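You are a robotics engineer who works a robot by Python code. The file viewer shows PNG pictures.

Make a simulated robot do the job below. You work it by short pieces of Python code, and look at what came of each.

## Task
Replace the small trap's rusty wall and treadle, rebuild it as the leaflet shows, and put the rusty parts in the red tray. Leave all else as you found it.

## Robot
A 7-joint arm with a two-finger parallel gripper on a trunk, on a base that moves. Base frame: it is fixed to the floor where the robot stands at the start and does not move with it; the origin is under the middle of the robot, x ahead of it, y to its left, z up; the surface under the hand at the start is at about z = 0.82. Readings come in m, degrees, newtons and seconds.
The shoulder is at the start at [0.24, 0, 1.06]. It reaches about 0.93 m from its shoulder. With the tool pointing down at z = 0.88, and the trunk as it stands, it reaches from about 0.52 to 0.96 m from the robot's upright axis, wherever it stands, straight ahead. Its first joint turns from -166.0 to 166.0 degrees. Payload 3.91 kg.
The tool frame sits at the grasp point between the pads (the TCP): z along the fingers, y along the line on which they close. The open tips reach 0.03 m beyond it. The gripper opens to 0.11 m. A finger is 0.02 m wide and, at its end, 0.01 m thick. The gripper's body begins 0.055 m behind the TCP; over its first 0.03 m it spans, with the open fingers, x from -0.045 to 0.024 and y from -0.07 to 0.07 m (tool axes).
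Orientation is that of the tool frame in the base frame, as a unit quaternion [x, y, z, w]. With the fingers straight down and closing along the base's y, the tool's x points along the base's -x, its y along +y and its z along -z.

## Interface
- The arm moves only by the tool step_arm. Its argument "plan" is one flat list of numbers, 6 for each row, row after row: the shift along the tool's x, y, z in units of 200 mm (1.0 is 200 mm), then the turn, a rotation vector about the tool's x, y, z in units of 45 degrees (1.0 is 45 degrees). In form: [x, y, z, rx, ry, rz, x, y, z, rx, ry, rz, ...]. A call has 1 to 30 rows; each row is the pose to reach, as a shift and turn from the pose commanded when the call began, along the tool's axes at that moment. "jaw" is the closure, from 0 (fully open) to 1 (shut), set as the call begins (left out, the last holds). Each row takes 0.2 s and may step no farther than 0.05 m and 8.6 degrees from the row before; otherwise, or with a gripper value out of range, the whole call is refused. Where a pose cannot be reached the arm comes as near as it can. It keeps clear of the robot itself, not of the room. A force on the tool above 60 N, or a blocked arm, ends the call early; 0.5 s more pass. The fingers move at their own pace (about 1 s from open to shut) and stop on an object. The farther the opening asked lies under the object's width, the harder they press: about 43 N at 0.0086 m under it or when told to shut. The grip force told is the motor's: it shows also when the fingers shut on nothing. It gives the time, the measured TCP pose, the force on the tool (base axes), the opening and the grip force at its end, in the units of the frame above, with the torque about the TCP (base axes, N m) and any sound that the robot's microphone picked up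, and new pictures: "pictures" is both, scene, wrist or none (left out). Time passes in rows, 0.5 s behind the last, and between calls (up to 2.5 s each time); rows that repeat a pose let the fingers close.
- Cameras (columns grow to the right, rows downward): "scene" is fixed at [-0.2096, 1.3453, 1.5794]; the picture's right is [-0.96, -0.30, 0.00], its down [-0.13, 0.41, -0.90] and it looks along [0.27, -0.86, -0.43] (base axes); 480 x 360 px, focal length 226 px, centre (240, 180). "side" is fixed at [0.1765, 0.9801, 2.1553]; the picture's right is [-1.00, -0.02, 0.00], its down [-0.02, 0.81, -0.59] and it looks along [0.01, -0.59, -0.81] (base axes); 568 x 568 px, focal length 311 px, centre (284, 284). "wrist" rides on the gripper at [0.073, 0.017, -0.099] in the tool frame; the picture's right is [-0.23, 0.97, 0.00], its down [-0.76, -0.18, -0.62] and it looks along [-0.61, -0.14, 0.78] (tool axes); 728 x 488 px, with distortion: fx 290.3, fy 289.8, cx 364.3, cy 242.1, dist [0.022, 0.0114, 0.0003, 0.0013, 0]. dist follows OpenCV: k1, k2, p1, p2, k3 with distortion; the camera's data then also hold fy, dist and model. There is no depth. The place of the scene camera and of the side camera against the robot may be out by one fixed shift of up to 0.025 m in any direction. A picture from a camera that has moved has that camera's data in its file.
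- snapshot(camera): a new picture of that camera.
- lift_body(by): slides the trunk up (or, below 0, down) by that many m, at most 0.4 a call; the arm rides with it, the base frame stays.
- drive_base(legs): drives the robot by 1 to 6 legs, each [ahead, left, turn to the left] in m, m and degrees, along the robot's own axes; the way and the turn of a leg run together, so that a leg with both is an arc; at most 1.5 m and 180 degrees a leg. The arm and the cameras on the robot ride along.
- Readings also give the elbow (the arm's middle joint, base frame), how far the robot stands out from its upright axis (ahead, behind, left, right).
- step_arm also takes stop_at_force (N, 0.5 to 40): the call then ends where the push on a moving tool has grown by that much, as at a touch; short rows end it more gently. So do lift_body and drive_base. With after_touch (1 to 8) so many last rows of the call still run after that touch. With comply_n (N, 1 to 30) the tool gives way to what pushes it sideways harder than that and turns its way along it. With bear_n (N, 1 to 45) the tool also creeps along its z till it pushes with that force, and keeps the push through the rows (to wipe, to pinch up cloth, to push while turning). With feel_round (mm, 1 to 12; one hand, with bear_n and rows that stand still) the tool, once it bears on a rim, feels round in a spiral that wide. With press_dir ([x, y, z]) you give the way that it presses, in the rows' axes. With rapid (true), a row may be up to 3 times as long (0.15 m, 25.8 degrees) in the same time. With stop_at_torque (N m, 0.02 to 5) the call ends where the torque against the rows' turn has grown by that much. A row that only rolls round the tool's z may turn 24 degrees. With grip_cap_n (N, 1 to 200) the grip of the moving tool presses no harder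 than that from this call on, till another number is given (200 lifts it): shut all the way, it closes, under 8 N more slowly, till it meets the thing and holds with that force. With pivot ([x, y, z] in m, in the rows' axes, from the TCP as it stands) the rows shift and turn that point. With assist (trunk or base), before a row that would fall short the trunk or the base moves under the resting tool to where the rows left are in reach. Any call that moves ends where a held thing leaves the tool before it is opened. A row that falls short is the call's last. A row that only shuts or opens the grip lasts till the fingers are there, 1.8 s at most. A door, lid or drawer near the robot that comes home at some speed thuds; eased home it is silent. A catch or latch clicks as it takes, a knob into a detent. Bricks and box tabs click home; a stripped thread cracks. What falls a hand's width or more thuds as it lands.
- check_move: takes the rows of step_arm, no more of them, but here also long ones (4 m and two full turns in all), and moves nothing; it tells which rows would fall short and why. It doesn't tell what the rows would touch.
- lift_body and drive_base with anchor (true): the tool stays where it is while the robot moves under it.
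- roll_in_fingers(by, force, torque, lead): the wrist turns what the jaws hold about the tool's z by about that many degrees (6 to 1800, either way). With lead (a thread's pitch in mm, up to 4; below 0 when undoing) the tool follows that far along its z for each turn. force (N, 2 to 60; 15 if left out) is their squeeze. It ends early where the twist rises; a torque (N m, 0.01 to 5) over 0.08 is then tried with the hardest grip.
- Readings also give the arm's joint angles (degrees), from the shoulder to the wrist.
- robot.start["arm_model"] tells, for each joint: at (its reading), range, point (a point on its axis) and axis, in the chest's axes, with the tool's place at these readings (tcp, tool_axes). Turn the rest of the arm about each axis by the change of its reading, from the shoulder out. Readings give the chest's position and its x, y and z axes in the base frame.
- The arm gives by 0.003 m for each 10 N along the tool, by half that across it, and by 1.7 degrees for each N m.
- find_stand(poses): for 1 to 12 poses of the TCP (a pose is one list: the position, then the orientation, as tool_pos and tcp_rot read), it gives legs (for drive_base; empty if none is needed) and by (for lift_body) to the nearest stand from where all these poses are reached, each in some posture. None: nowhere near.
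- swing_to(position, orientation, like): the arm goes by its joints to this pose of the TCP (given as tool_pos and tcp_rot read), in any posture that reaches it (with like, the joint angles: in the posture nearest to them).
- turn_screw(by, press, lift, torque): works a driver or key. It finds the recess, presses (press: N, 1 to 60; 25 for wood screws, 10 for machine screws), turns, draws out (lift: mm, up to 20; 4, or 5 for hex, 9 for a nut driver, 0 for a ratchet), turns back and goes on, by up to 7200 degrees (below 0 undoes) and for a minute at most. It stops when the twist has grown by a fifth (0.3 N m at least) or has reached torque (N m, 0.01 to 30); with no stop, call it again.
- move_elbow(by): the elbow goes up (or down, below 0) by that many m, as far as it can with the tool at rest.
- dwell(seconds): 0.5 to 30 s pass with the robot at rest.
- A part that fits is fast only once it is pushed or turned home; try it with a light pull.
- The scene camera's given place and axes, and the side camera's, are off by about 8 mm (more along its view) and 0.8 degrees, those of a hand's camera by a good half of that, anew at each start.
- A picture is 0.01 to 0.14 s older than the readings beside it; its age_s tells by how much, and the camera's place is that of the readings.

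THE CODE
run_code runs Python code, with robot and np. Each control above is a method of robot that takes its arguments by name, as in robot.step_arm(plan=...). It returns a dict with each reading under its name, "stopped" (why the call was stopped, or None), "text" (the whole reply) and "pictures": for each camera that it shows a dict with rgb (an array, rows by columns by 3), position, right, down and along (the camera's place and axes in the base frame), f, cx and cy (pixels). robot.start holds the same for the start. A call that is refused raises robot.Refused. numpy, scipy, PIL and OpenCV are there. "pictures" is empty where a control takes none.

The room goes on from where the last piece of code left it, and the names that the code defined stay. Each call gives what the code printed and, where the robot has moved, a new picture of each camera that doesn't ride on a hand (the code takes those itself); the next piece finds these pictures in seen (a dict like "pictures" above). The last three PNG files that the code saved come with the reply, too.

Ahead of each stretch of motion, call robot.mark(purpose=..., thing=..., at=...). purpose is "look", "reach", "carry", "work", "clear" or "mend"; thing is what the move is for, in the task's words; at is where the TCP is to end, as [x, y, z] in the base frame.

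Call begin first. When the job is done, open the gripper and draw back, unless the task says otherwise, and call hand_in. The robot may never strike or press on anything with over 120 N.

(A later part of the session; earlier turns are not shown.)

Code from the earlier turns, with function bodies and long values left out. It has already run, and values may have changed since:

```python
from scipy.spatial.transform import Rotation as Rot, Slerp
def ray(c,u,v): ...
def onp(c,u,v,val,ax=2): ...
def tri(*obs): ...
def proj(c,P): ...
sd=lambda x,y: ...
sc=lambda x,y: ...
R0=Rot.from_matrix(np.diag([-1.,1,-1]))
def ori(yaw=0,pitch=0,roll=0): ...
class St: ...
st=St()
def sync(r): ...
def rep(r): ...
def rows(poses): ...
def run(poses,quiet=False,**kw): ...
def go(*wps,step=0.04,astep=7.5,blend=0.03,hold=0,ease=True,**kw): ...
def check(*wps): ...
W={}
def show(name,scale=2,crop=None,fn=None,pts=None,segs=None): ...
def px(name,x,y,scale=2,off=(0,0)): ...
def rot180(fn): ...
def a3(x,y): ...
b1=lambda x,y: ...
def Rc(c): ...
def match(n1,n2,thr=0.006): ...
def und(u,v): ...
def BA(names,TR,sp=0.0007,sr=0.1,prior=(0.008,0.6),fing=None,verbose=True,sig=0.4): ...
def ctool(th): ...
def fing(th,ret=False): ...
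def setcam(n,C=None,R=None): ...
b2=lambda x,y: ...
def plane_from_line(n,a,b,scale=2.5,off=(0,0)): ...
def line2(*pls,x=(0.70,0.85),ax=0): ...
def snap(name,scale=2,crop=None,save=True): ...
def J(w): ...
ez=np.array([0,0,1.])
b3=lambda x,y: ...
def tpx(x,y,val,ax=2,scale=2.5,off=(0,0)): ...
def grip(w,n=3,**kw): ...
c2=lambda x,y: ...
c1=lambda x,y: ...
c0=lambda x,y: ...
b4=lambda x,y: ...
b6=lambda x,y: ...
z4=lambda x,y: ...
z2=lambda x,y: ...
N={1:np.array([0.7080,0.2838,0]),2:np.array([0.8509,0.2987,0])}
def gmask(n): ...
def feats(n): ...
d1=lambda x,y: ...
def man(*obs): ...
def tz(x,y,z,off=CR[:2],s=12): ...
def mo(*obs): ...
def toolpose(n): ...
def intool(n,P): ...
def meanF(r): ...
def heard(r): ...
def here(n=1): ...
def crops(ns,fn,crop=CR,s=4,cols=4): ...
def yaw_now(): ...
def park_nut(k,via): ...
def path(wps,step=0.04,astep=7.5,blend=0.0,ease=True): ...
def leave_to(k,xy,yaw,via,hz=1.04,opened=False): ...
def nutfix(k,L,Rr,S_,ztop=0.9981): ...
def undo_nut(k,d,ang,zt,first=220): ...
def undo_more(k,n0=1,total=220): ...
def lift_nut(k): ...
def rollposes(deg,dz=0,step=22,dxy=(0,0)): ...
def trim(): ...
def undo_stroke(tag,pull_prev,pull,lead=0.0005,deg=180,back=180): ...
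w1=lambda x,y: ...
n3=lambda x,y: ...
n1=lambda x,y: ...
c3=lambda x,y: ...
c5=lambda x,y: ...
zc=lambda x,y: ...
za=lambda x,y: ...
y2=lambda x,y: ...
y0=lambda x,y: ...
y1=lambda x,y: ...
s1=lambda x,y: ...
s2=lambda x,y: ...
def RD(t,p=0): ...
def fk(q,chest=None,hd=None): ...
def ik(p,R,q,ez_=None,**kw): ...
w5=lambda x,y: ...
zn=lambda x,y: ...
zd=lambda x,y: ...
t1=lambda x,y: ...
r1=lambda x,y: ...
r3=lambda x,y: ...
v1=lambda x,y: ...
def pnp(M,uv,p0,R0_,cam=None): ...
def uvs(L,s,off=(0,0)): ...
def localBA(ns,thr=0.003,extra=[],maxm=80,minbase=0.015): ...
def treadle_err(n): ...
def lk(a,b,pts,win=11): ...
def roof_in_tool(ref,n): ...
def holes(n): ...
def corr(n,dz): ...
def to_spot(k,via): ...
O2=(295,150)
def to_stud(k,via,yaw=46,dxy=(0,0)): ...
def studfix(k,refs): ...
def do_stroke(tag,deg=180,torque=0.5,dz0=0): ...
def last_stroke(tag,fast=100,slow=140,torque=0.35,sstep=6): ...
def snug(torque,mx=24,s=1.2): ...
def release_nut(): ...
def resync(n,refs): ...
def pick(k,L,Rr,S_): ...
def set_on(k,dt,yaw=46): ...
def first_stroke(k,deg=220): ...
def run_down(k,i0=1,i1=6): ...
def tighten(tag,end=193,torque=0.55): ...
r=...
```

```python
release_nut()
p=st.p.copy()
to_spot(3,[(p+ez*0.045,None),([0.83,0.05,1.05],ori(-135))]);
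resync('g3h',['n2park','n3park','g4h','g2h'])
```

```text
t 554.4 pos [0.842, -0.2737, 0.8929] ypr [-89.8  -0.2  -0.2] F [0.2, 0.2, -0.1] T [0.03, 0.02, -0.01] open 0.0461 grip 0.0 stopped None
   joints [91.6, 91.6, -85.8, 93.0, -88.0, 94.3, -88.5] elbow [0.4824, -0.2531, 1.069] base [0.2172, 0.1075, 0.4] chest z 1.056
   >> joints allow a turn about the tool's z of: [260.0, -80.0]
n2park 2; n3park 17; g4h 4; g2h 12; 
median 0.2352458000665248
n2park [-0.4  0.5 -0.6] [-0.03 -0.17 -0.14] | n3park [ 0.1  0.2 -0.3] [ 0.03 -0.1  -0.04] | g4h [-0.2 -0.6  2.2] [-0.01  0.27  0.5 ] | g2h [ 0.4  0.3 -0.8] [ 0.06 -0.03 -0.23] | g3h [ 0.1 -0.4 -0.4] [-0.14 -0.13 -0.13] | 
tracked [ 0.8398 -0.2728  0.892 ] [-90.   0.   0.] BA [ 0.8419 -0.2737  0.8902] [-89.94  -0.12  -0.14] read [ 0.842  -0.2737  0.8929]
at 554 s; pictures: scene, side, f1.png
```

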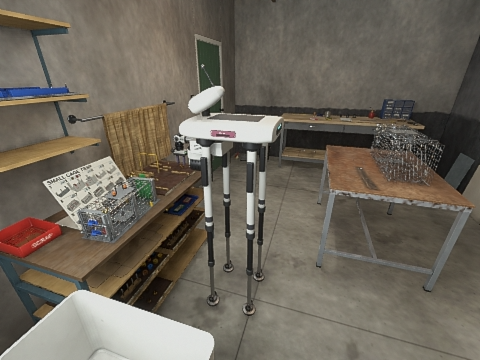

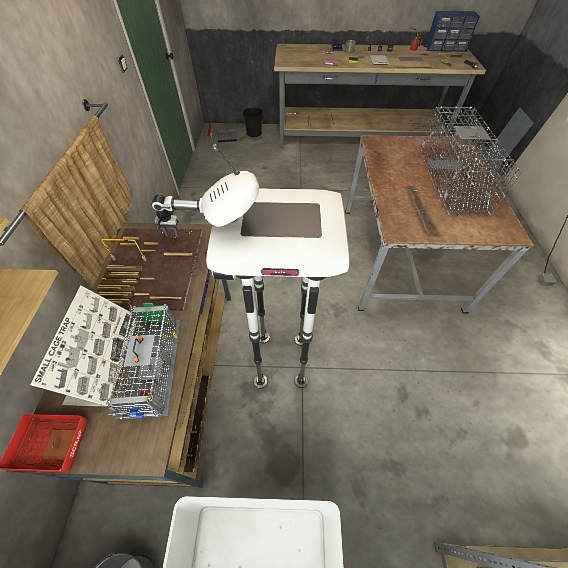

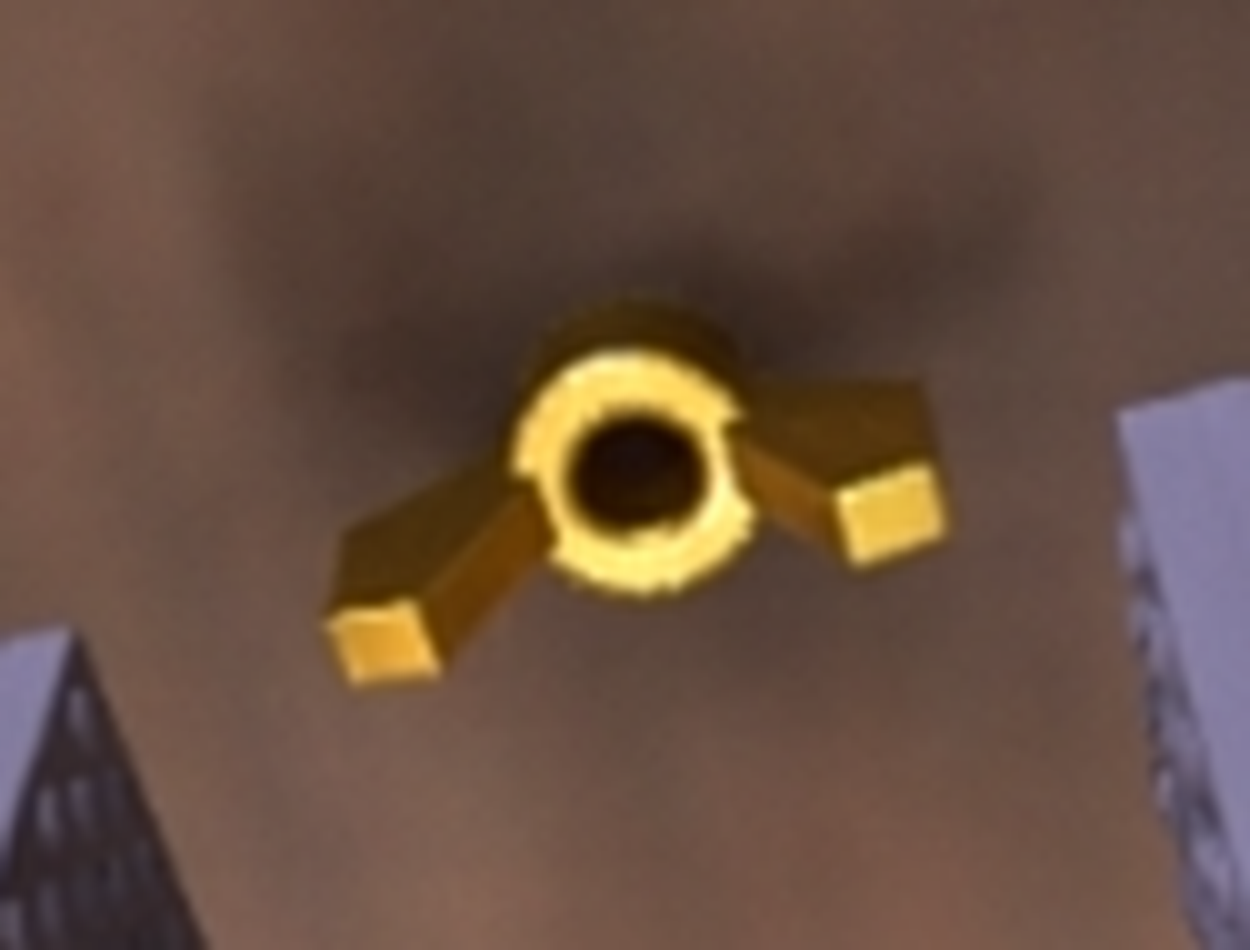

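```python
r=pick(3,(383,642),(890,515),(637,472))
import shutil; shutil.copy('f1.png','f0.png')
if abs(r['opening']-0.0305)<0.001:
    to_stud(3,[([0.80,0.10,1.09],ori(-30)),([0.795,0.56,1.10],ori(35))])
    d=studfix(3,['u3_7','u3_6'])
```

```text
zt 0.8915466186219303 wings [-0.0012 -0.0005  0.0421] ring [-0.0006 -0.0003  0.0529] span 0.026649245984520314 ang -2.7587922771766937
t 556.7 pos [0.841, -0.2738, 0.8666] ypr [-88.6  -0.   -0.2] F [-0.1, 0.9, 0.2] T [0.01, 0.04, 0.0] open 0.0305 grip 43.2 stopped None
   joints [91.8, 90.0, -87.7, 93.5, -89.9, 92.5, -89.6] elbow [0.4819, -0.2518, 1.0556] base [0.2172, 0.1075, 0.4] chest z 1.056
   >> mean force: [0.01, 0.0, 0.06]
   >> joints allow a turn about the tool's z of: [260.0, -80.0]
t 562.3 pos [0.8105, 0.6859, 1.0339] ypr [46.  -0.1  0. ] F [1.1, 0.5, -0.6] T [0.0, 0.01, 0.0] open 0.0305 grip 42.8 stopped None
   joints [-37.8, 107.0, -91.6, 39.5, -77.7, 102.1, -147.5] elbow [0.7057, 0.3513, 1.1565] base [0.2172, 0.1075, 0.4] chest z 1.0544
   >> joints allow a turn about the tool's z of: [320.0, -20.0]
u3_7 80; u3_6 80; 
median 0.08177988580326459
u3_7 [0.5 0.3 0.2] [ 0.13  0.16 -0.03] | u3_6 [0.5 0.4 0.3] [-0.05  0.14  0.01] | n3up [-0.8  0.  -0.1] [-0.03 -0.01  0.06] | s3h [-0.2 -0.7 -0.4] [-0.05 -0.28 -0.03] | 
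n3up [0.8097 0.6864 1.0375] [45.94 -0.19 -0.3 ] [0.8114 0.6871 1.0373] nut base [0.8099 0.6864 1.0015] N in tool [-0.0002 -0.0004  0.0481]
s3h [0.8076 0.6865 1.0335] [46.04  0.   -0.17] [0.8105 0.6859 1.0339] nut base [0.8077 0.6864 0.9975] N in tool [-0.0017 -0.0021  0.0441]
move base [ 0.0022 -0.0001  0.004 ] tool [-0.0015 -0.0017 -0.004 ]
at 562 s; pictures: scene, side, f0.png, f1.png
```

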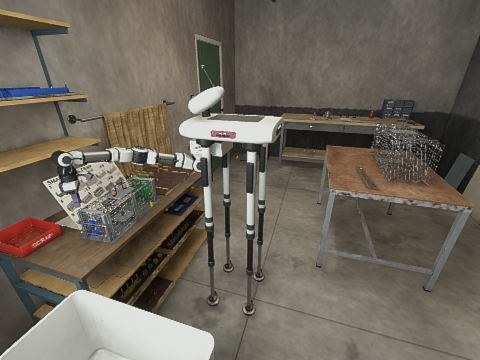

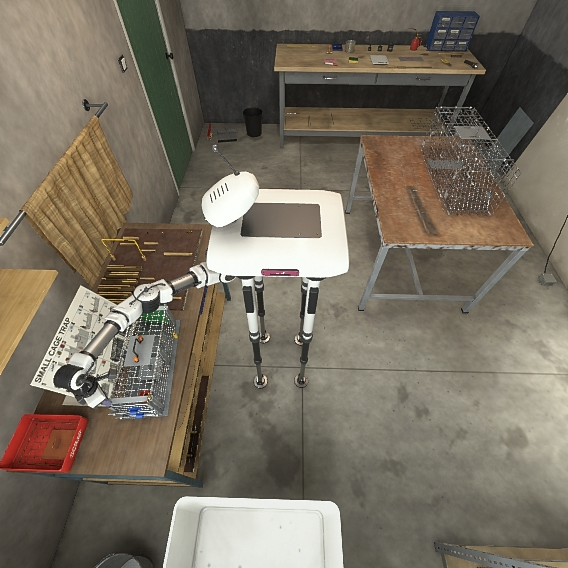

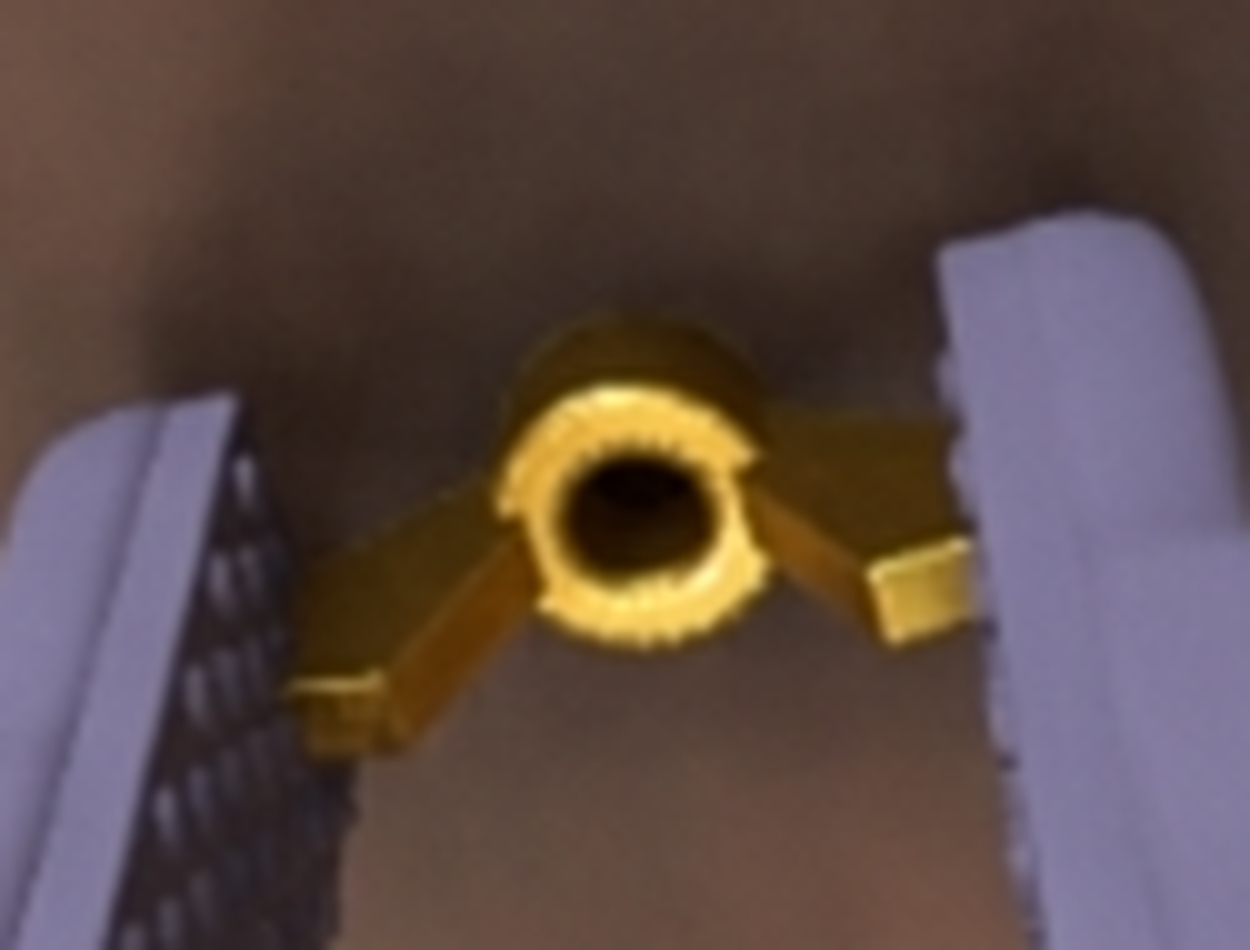

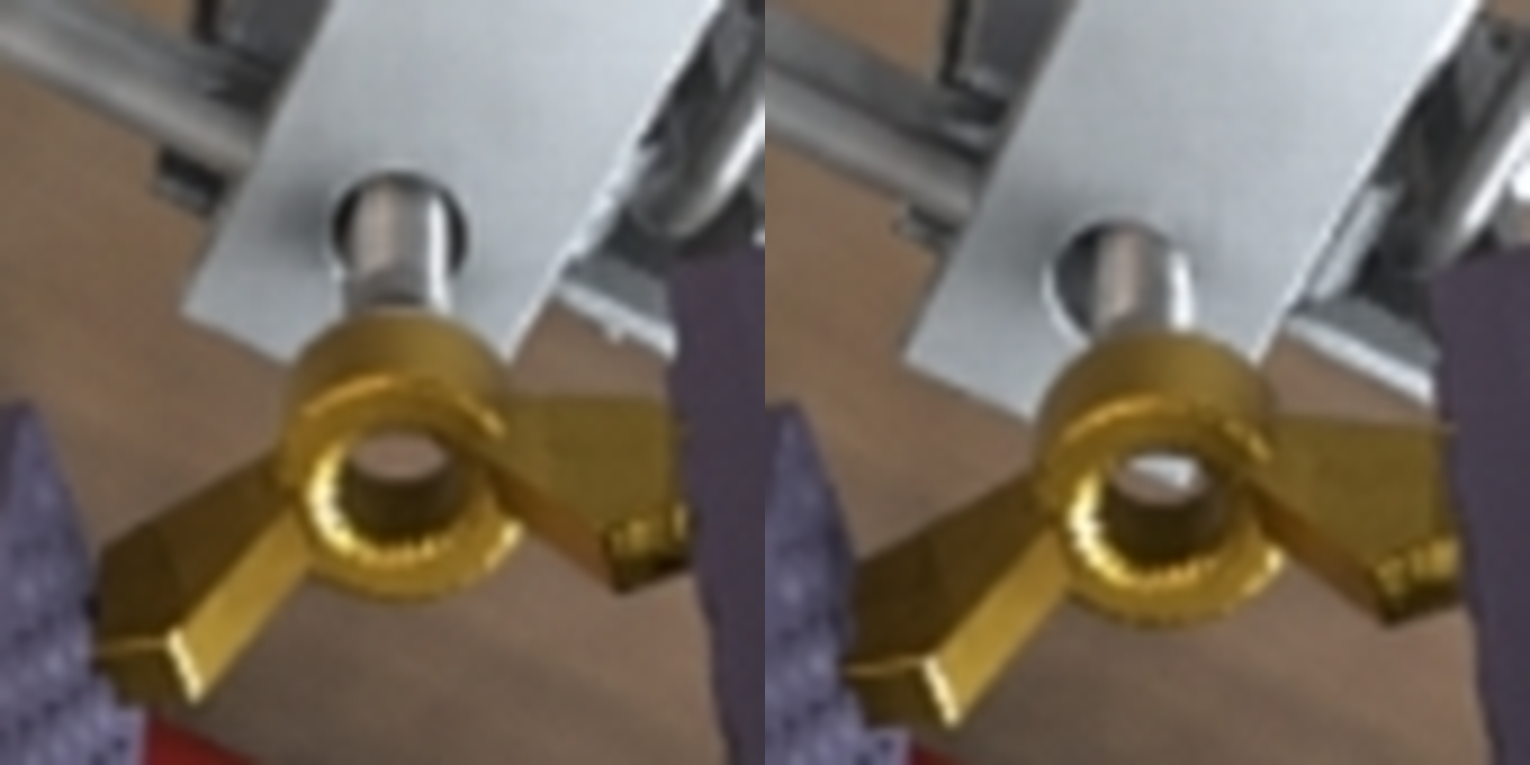

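```python
o=(315,145)
print(tz(378,282,0.0538,o,9), tz(637,517,0.028,O2,10))
set_on(3,(0.0004,-0.0015))
crops(['s4on','s3on'],'f1.png',crop=(315,145,400,230),s=9,cols=2)
```

```text
[-0.0003 -0.0012  0.0538] [-0.0009 -0.      0.028 ]
stud at [0.8099 0.6848 0.9887]
END OFF by 0.005
t 564.4 pos [0.8089, 0.6867, 1.0205] ypr [46.  -0.1  0. ] F [-1.3, 1.4, 0.2] T [-0.02, -0.04, -0.01] open 0.0305 grip 43.2 stopped stopped in row 6: the force on the tool changed by as much as was asked; the commanded pose now lies on the row's line, as far along as the tool got
   joints [-36.3, 105.9, -91.7, 42.4, -77.8, 100.6, -146.3] elbow [0.7126, 0.3419, 1.1498] base [0.2172, 0.1075, 0.4] chest z 1.0544
   >> joints allow a turn about the tool's z of: [320.0, -20.0]
   >> stopped in row 6: the force on the tool changed by as much as was asked; the commanded pose now lies on the row's line, as far along as the tool got
at 564 s; pictures: scene, side, f1.png
```

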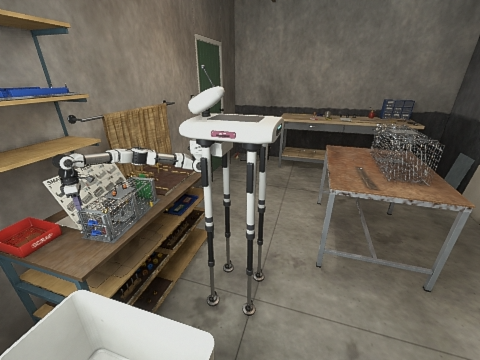

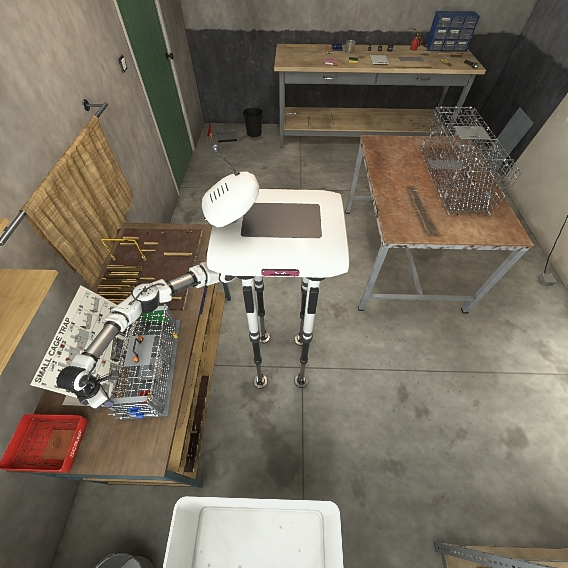

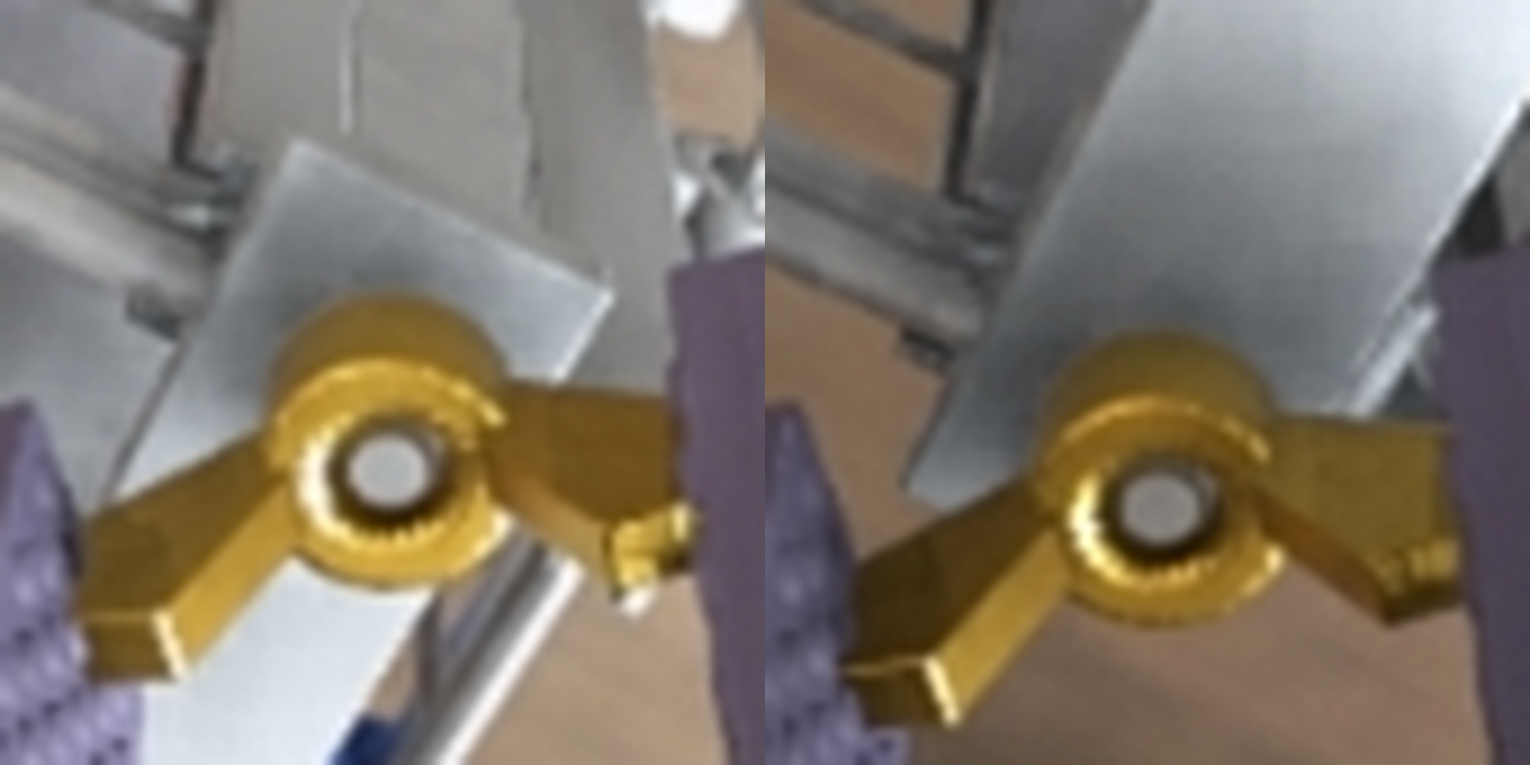

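```python
def first_stroke(k,deg=220,ecc=(0,0)):
    robot.mark(purpose='work',thing='wing nut',at=[float(st.p[0]),float(st.p[1]),1.0166])
    F=np.array(st.r['ft_force'][:2]); d=F*0.00012 if np.linalg.norm(F)>1.5 else np.zeros(2)
    st.R=ori(46); e=np.array([ecc[0],ecc[1],0.]); e0=st.R.apply(e)
    ps=rollposes(-deg,-0.001*deg/360,step=20)
    ps=[(p+[d[0],d[1],-0.001]+e0-R.apply(e),R) for p,R in ps]
    r=run(ps,quiet=True,stop_at_torque=0.3); snap(f't{k}_0',save=False)
    st.shift=st.R.apply(e)[:2]
    print('first t',r['t'],r['tool_pos'],'F',r['ft_force'],'T',r['ft_torque'],r['opening'],r['stopped'],heard(r)); return r
def do_stroke(tag,deg=180,torque=0.5,dz0=0):
    sh=getattr(st,'shift',np.zeros(2)); st.shift=np.zeros(2)
    run(here()+rollposes(180,dz0,step=23,dxy=trim()+sh),quiet=True,jaw=J(0.043))
    ps=rollposes(-deg,-0.001*deg/360,step=23)
    r=run(here()+ps,quiet=True,jaw=1.0,**({'stop_at_torque':torque} if torque else {}))
    snap(tag,save=False)
    print(tag,'t',r['t'],'z',round(st.p[2],4),r['tool_pos'],'yaw',round((Rot.from_quat(r['tcp_rot'])*R0.inv()).as_euler('ZYX',degrees=True)[0],1),'F',r['ft_force'],'Tz',r['ft_torque'][2],'open',r['opening'],r['stopped'],heard(r))
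    return r
r=first_stroke(3,ecc=(-0.0009,0))
if not r['stopped'] and np.linalg.norm(r['ft_force'])<9: run_down(3,1,3)
```

```text
first t 567.1 [0.8117, 0.6866, 1.0184] F [1.1, -0.1, 1.8] T [-0.04, 0.0, 0.03] 0.0305 None []
t3_1 t 572.9 z 1.0188 [0.8114, 0.6861, 1.0172] yaw -174.3 F [0.8, -2.6, -0.1] Tz -0.01 open 0.0309 None []
t3_2 t 578.7 z 1.0183 [0.8113, 0.6875, 1.0165] yaw -174.3 F [3.9, -1.1, 0.4] Tz 0.01 open 0.0304 None []
t3_3 t 584.8 z 1.0178 [0.8109, 0.6866, 1.0165] yaw -174.2 F [-0.5, 0.7, 0.0] Tz 0.04 open 0.0307 None []
at 585 s; pictures: scene, side, f1.png
```

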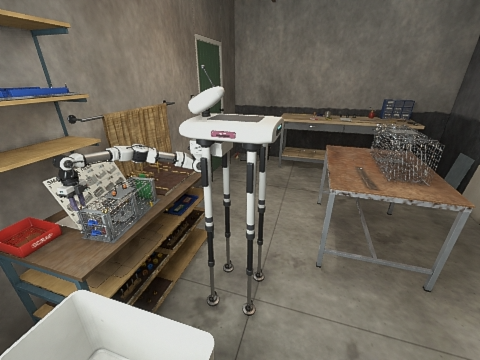

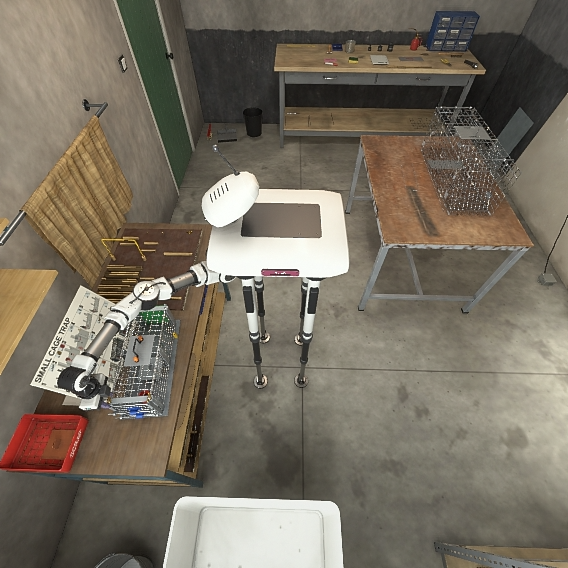

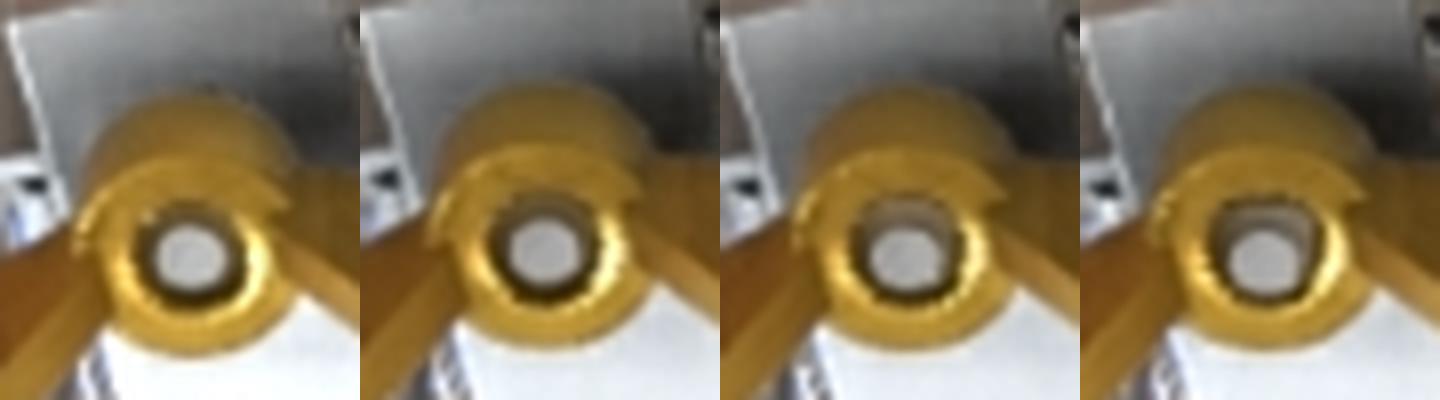

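```python
for i in (4,5,6):
    r=do_stroke(f't3_{i}',torque=0.25,dz0=0.0012 if i==4 else 0)
    if r['stopped'] or abs(r['opening']-0.0305)>0.002 or np.linalg.norm(r['ft_force'])>9: break
if not st.r['stopped'] and np.linalg.norm(st.r['ft_force'])<9 and abs(st.r['ft_torque'][2])<0.15: r=tighten('t3_7',end=191)
```

```text
t3_4 t 590.6 z 1.0185 [0.8119, 0.6853, 1.017] yaw -174.2 F [0.1, -0.7, 0.3] Tz 0.06 open 0.0307 None []
t3_5 t 596.1 z 1.018 [0.8128, 0.6853, 1.0177] yaw -174.3 F [0.5, 1.4, -0.3] Tz 0.04 open 0.0308 None []
t3_6 t 601.9 z 1.0175 [0.8106, 0.687, 1.0162] yaw -173.9 F [1.2, -1.4, 0.2] Tz 0.06 open 0.0308 None []
t3_7 t 613.8 z 1.017 [0.8107, 0.6867, 1.0166] yaw 175.3 F [0.7, 2.0, -0.3] T [-0.12, 0.02, 0.4] open 0.0308 None [] 83.4
at 614 s; pictures: scene, side, f2.png
```

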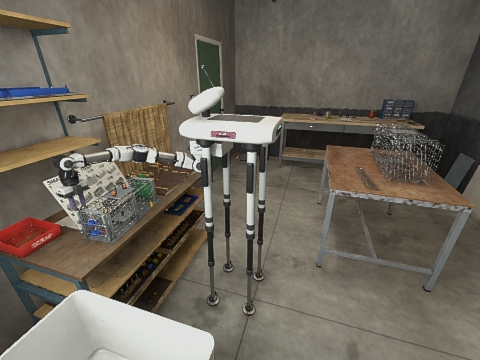

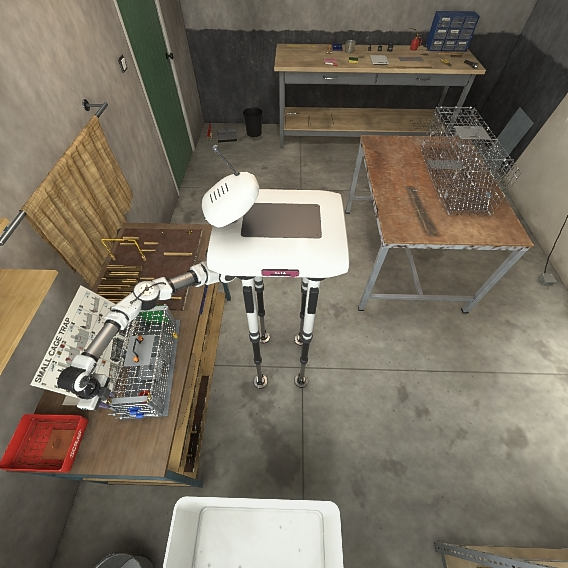

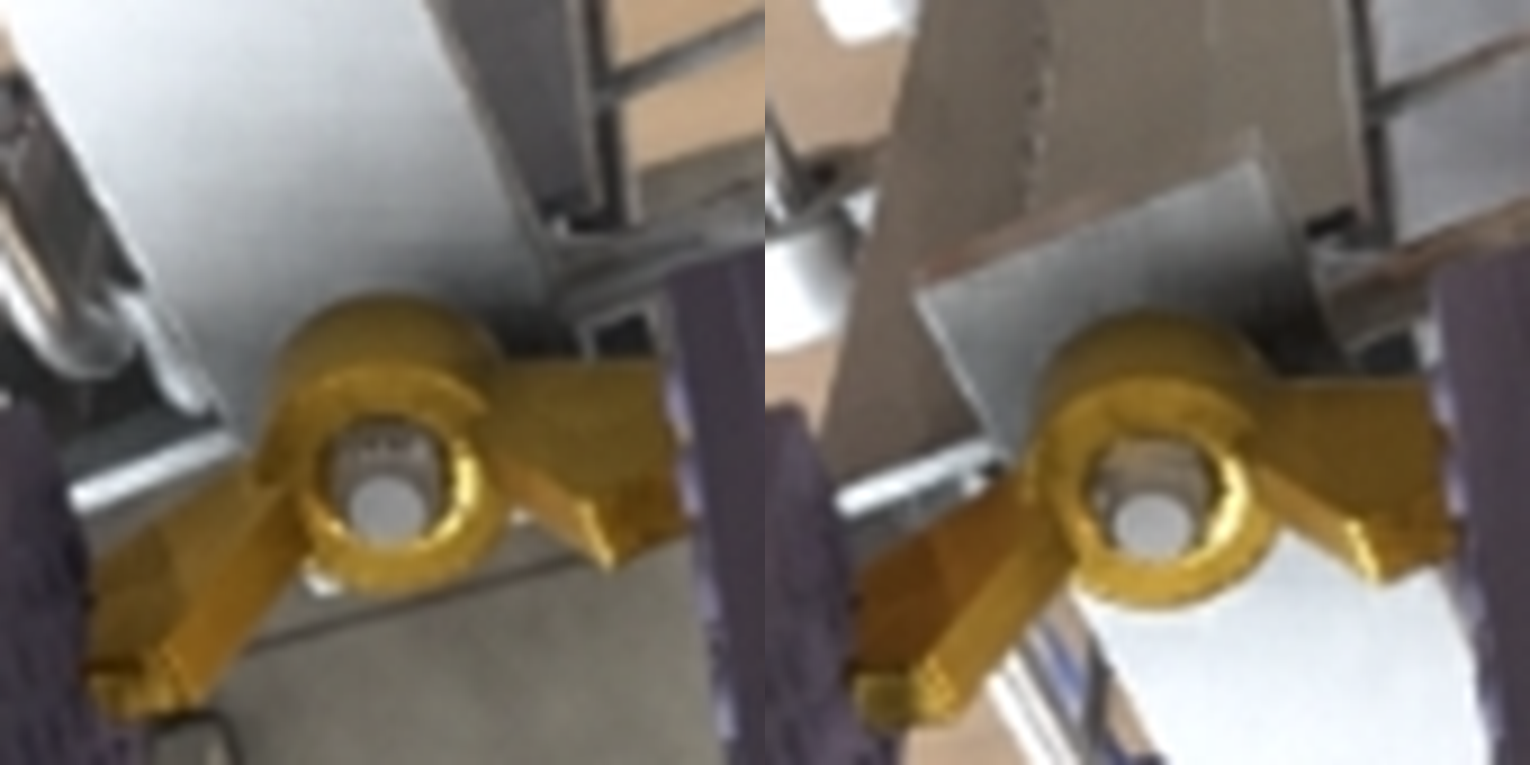

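```python
release_nut()
p=st.p.copy()
to_spot(1,[(p+ez*0.08,None),([0.78,0.42,1.10],ori(-145)),([0.765,0.05,1.07],ori(-105))]);
resync('g1h',['n1park','n4park','g4h'])
```

```text
t 620.1 pos [0.7611, -0.325, 0.8881] ypr [-90.   -0.2   0. ] F [-1.3, 0.1, 0.1] T [-0.01, 0.02, -0.02] open 0.0458 grip 0.0 stopped None
   joints [103.2, 92.0, -86.0, 96.0, -87.3, 93.7, -97.0] elbow [0.4106, -0.2478, 1.0654] base [0.2172, 0.1075, 0.4] chest z 1.0531
   >> joints allow a turn about the tool's z of: [270.0, -70.0]
n1park 8; n4park 0; g4h 6; 
median 0.14043731366992107
n1park [ 0.4  0.4 -0.4] [-0.31  0.49 -0.17] | n4park [-0.5 -0.2  0.1] [ 0.17 -0.27  0.11] | g4h [-0.1  0.1  0.3] [ 0.13 -0.2   0.25] | g1h [ 0.2 -0.3  0.1] [-0.01 -0.02 -0.22] | 
tracked [ 0.7594 -0.3245  0.892 ] [-90.   0.   0.] BA [ 0.7619 -0.3246  0.8884] [-90.21   0.19   0.01] read [ 0.7611 -0.325   0.8881]
at 620 s; pictures: scene, side, f1.png
```

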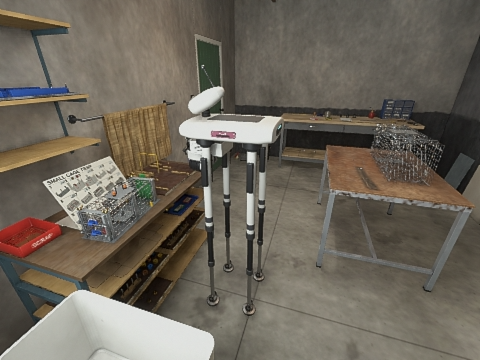

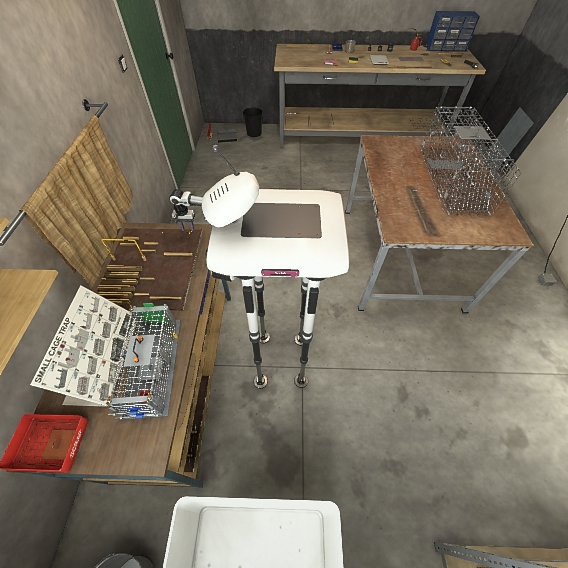

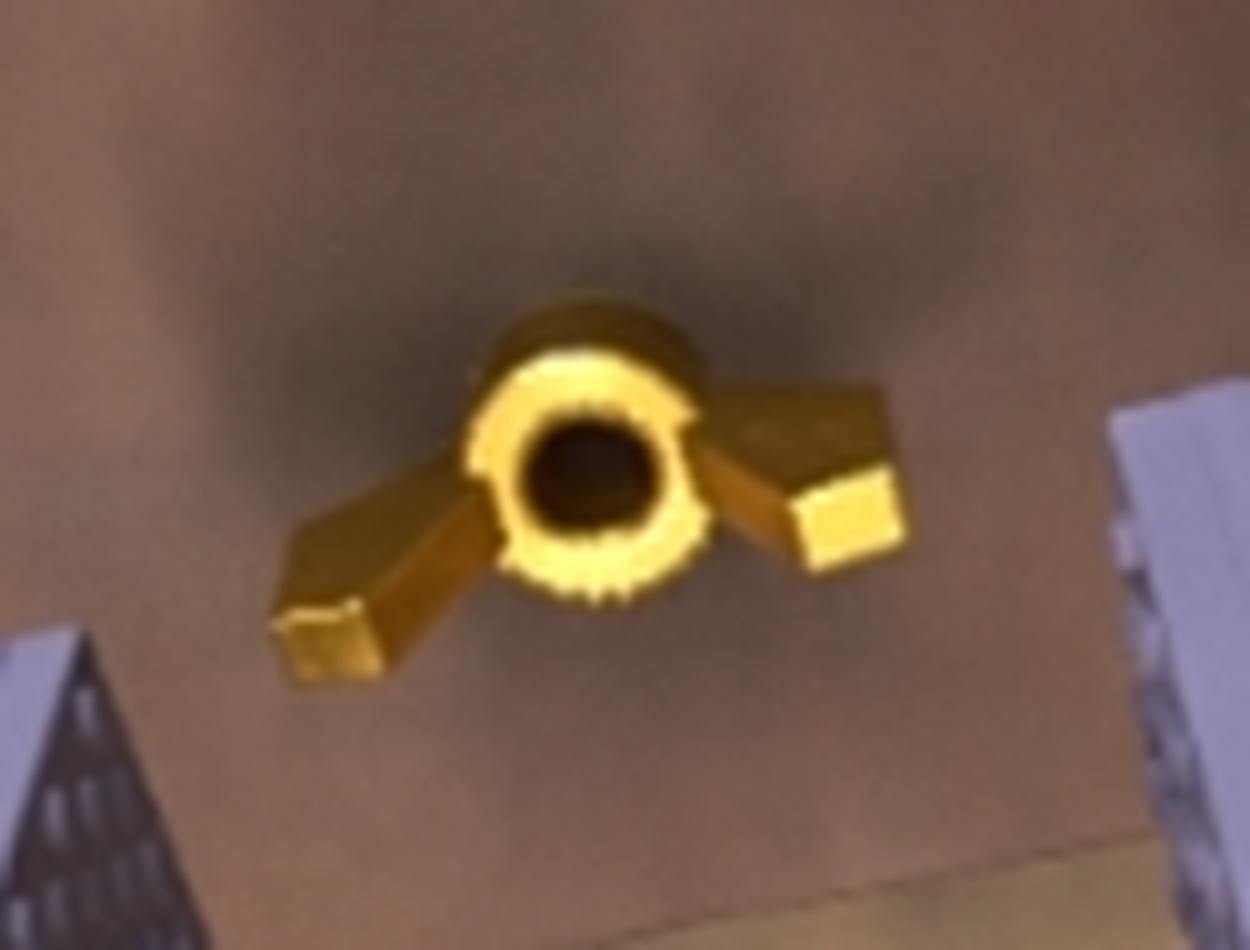

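```python
r=pick(1,(327,644),(848,519),(590,475))
shutil.copy('f1.png','f0.png')
if abs(r['opening']-0.0305)<0.001:
    check(([0.74,0.0,1.06],ori(-15)),([N[1][0],N[1][1],1.036],ori(46)))
    to_stud(1,[([0.74,0.0,1.06],ori(-15))])
    d=studfix(1,['u1_7','u1_6'])
```

```text
zt 0.888264996579494 wings [ 0.0009 -0.0025  0.0389] ring [ 0.0013 -0.0023  0.0497] span 0.02670974491489226 ang -2.1125291455318767
t 622.3 pos [0.7571, -0.3232, 0.8668] ypr [-89.4  -0.2   0. ] F [0.3, 0.8, 0.4] T [-0.02, -0.03, 0.02] open 0.0305 grip 43.3 stopped None
   joints [103.8, 90.6, -87.6, 96.9, -88.9, 92.2, -97.3] elbow [0.403, -0.2474, 1.0564] base [0.2172, 0.1075, 0.4] chest z 1.0531
   >> mean force: [0.15, 0.1, 0.1]
   >> joints allow a turn about the tool's z of: [270.0, -70.0]
every row is in reach
t 626.9 pos [0.7061, 0.2821, 1.0339] ypr [45.9 -0.3 -0. ] F [-0.5, -0.7, -0.3] T [-0.01, 0.01, 0.01] open 0.0305 grip 42.6 stopped None
   joints [39.6, 110.5, -63.6, 132.2, -57.2, 94.3, -127.2] elbow [0.7321, -0.0735, 1.197] base [0.2172, 0.1075, 0.4] chest z 1.0531
   >> joints allow a turn about the tool's z of: [300.0, -50.0]
u1_7 80; u1_6 80; 
median 0.11131552678260972
u1_7 [ 0.2 -1.1  0.1] [ 0.21 -0.01  0.07] | u1_6 [-1.2  0.6 -0.2] [ 0.02 -0.12 -0.02] | n1up [ 0.2  0.8 -0. ] [-0.24  0.2   0.  ] | s1h [ 0.8 -0.3  0.1] [ 0.02 -0.09 -0.05] | 
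n1up [0.7054 0.2837 1.0365] [45.83  0.16  0.22] [0.7074 0.2833 1.0365] nut base [0.7052 0.2837 1.0005] N in tool [-0.001  -0.0024  0.0471]
s1h [0.7038 0.2818 1.034 ] [46.    0.1  -0.09] [0.7061 0.2821 1.0339] nut base [0.7038 0.2817 0.998 ] N in tool [-0.0034 -0.0019  0.0446]
move base [0.0014 0.002  0.0025] tool [-0.0025  0.0004 -0.0025]
at 627 s; pictures: scene, side, f0.png, f1.png
```

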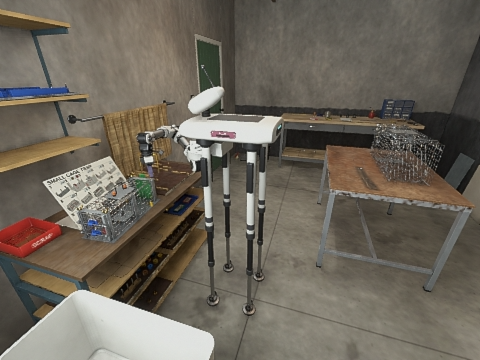

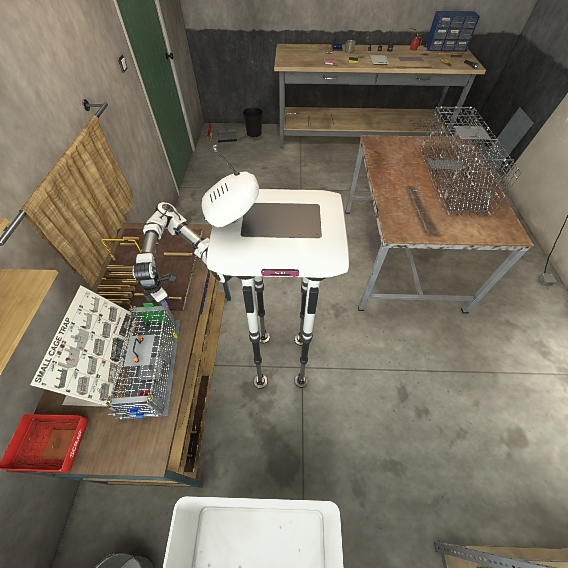

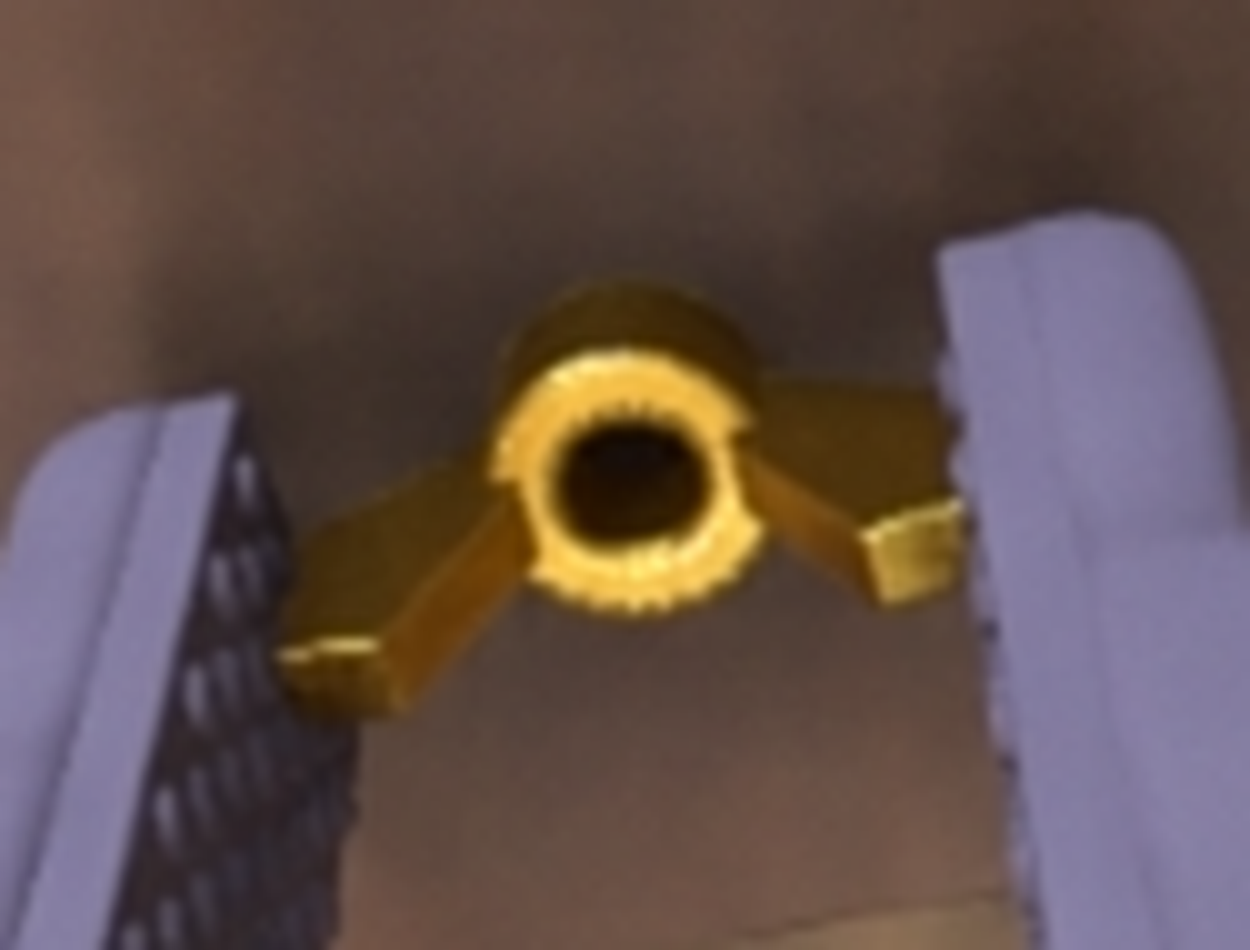

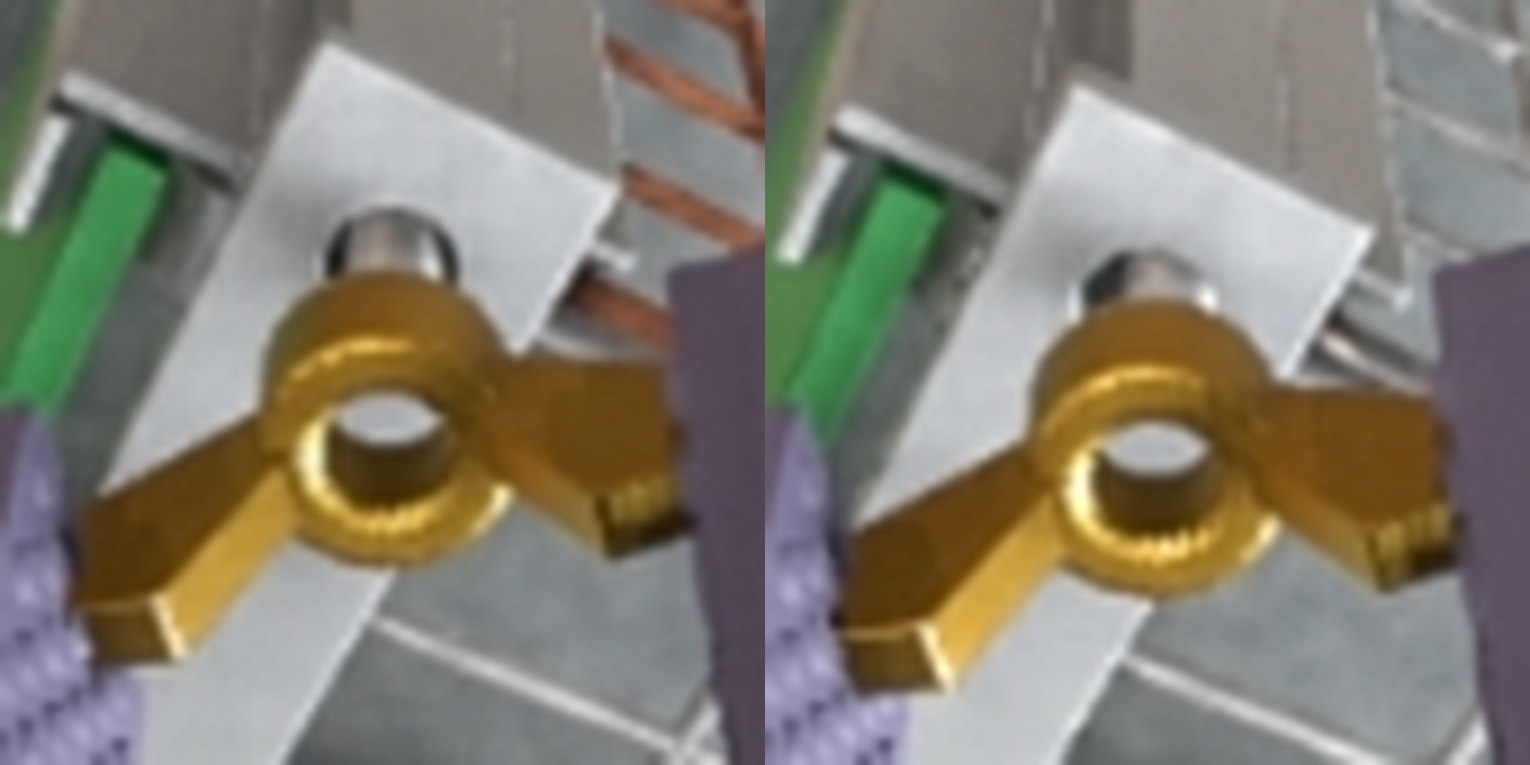

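```python
s=tz(400,302,0.054,o,9); e=tz(630,482,0.029,O2,10); print(s,e)
set_on(1,(s-e)[:2])
crops(['s4on','s1on'],'f1.png',crop=(315,145,400,230),s=9,cols=2)
```

```text
[-0.002  -0.0002  0.054 ] [ 0.0005 -0.0001  0.029 ]
stud at [0.7067 0.2835 0.9889]
END OFF by 0.0047
t 629.0 pos [0.7078, 0.2837, 1.0206] ypr [45.9 -0.1  0. ] F [0.3, 0.0, 0.8] T [-0.01, 0.05, 0.02] open 0.0305 grip 42.6 stopped stopped in row 7: the force on the tool changed by as much as was asked; the commanded pose now lies on the row's line, as far along as the tool got
   joints [39.2, 109.7, -65.6, 133.1, -59.0, 93.2, -126.8] elbow [0.7339, -0.0755, 1.1886] base [0.2172, 0.1075, 0.4] chest z 1.0531
   >> joints allow a turn about the tool's z of: [300.0, -50.0]
   >> stopped in row 7: the force on the tool changed by as much as was asked; the commanded pose now lies on the row's line, as far along as the tool got
at 629 s; pictures: scene, side, f1.png
```

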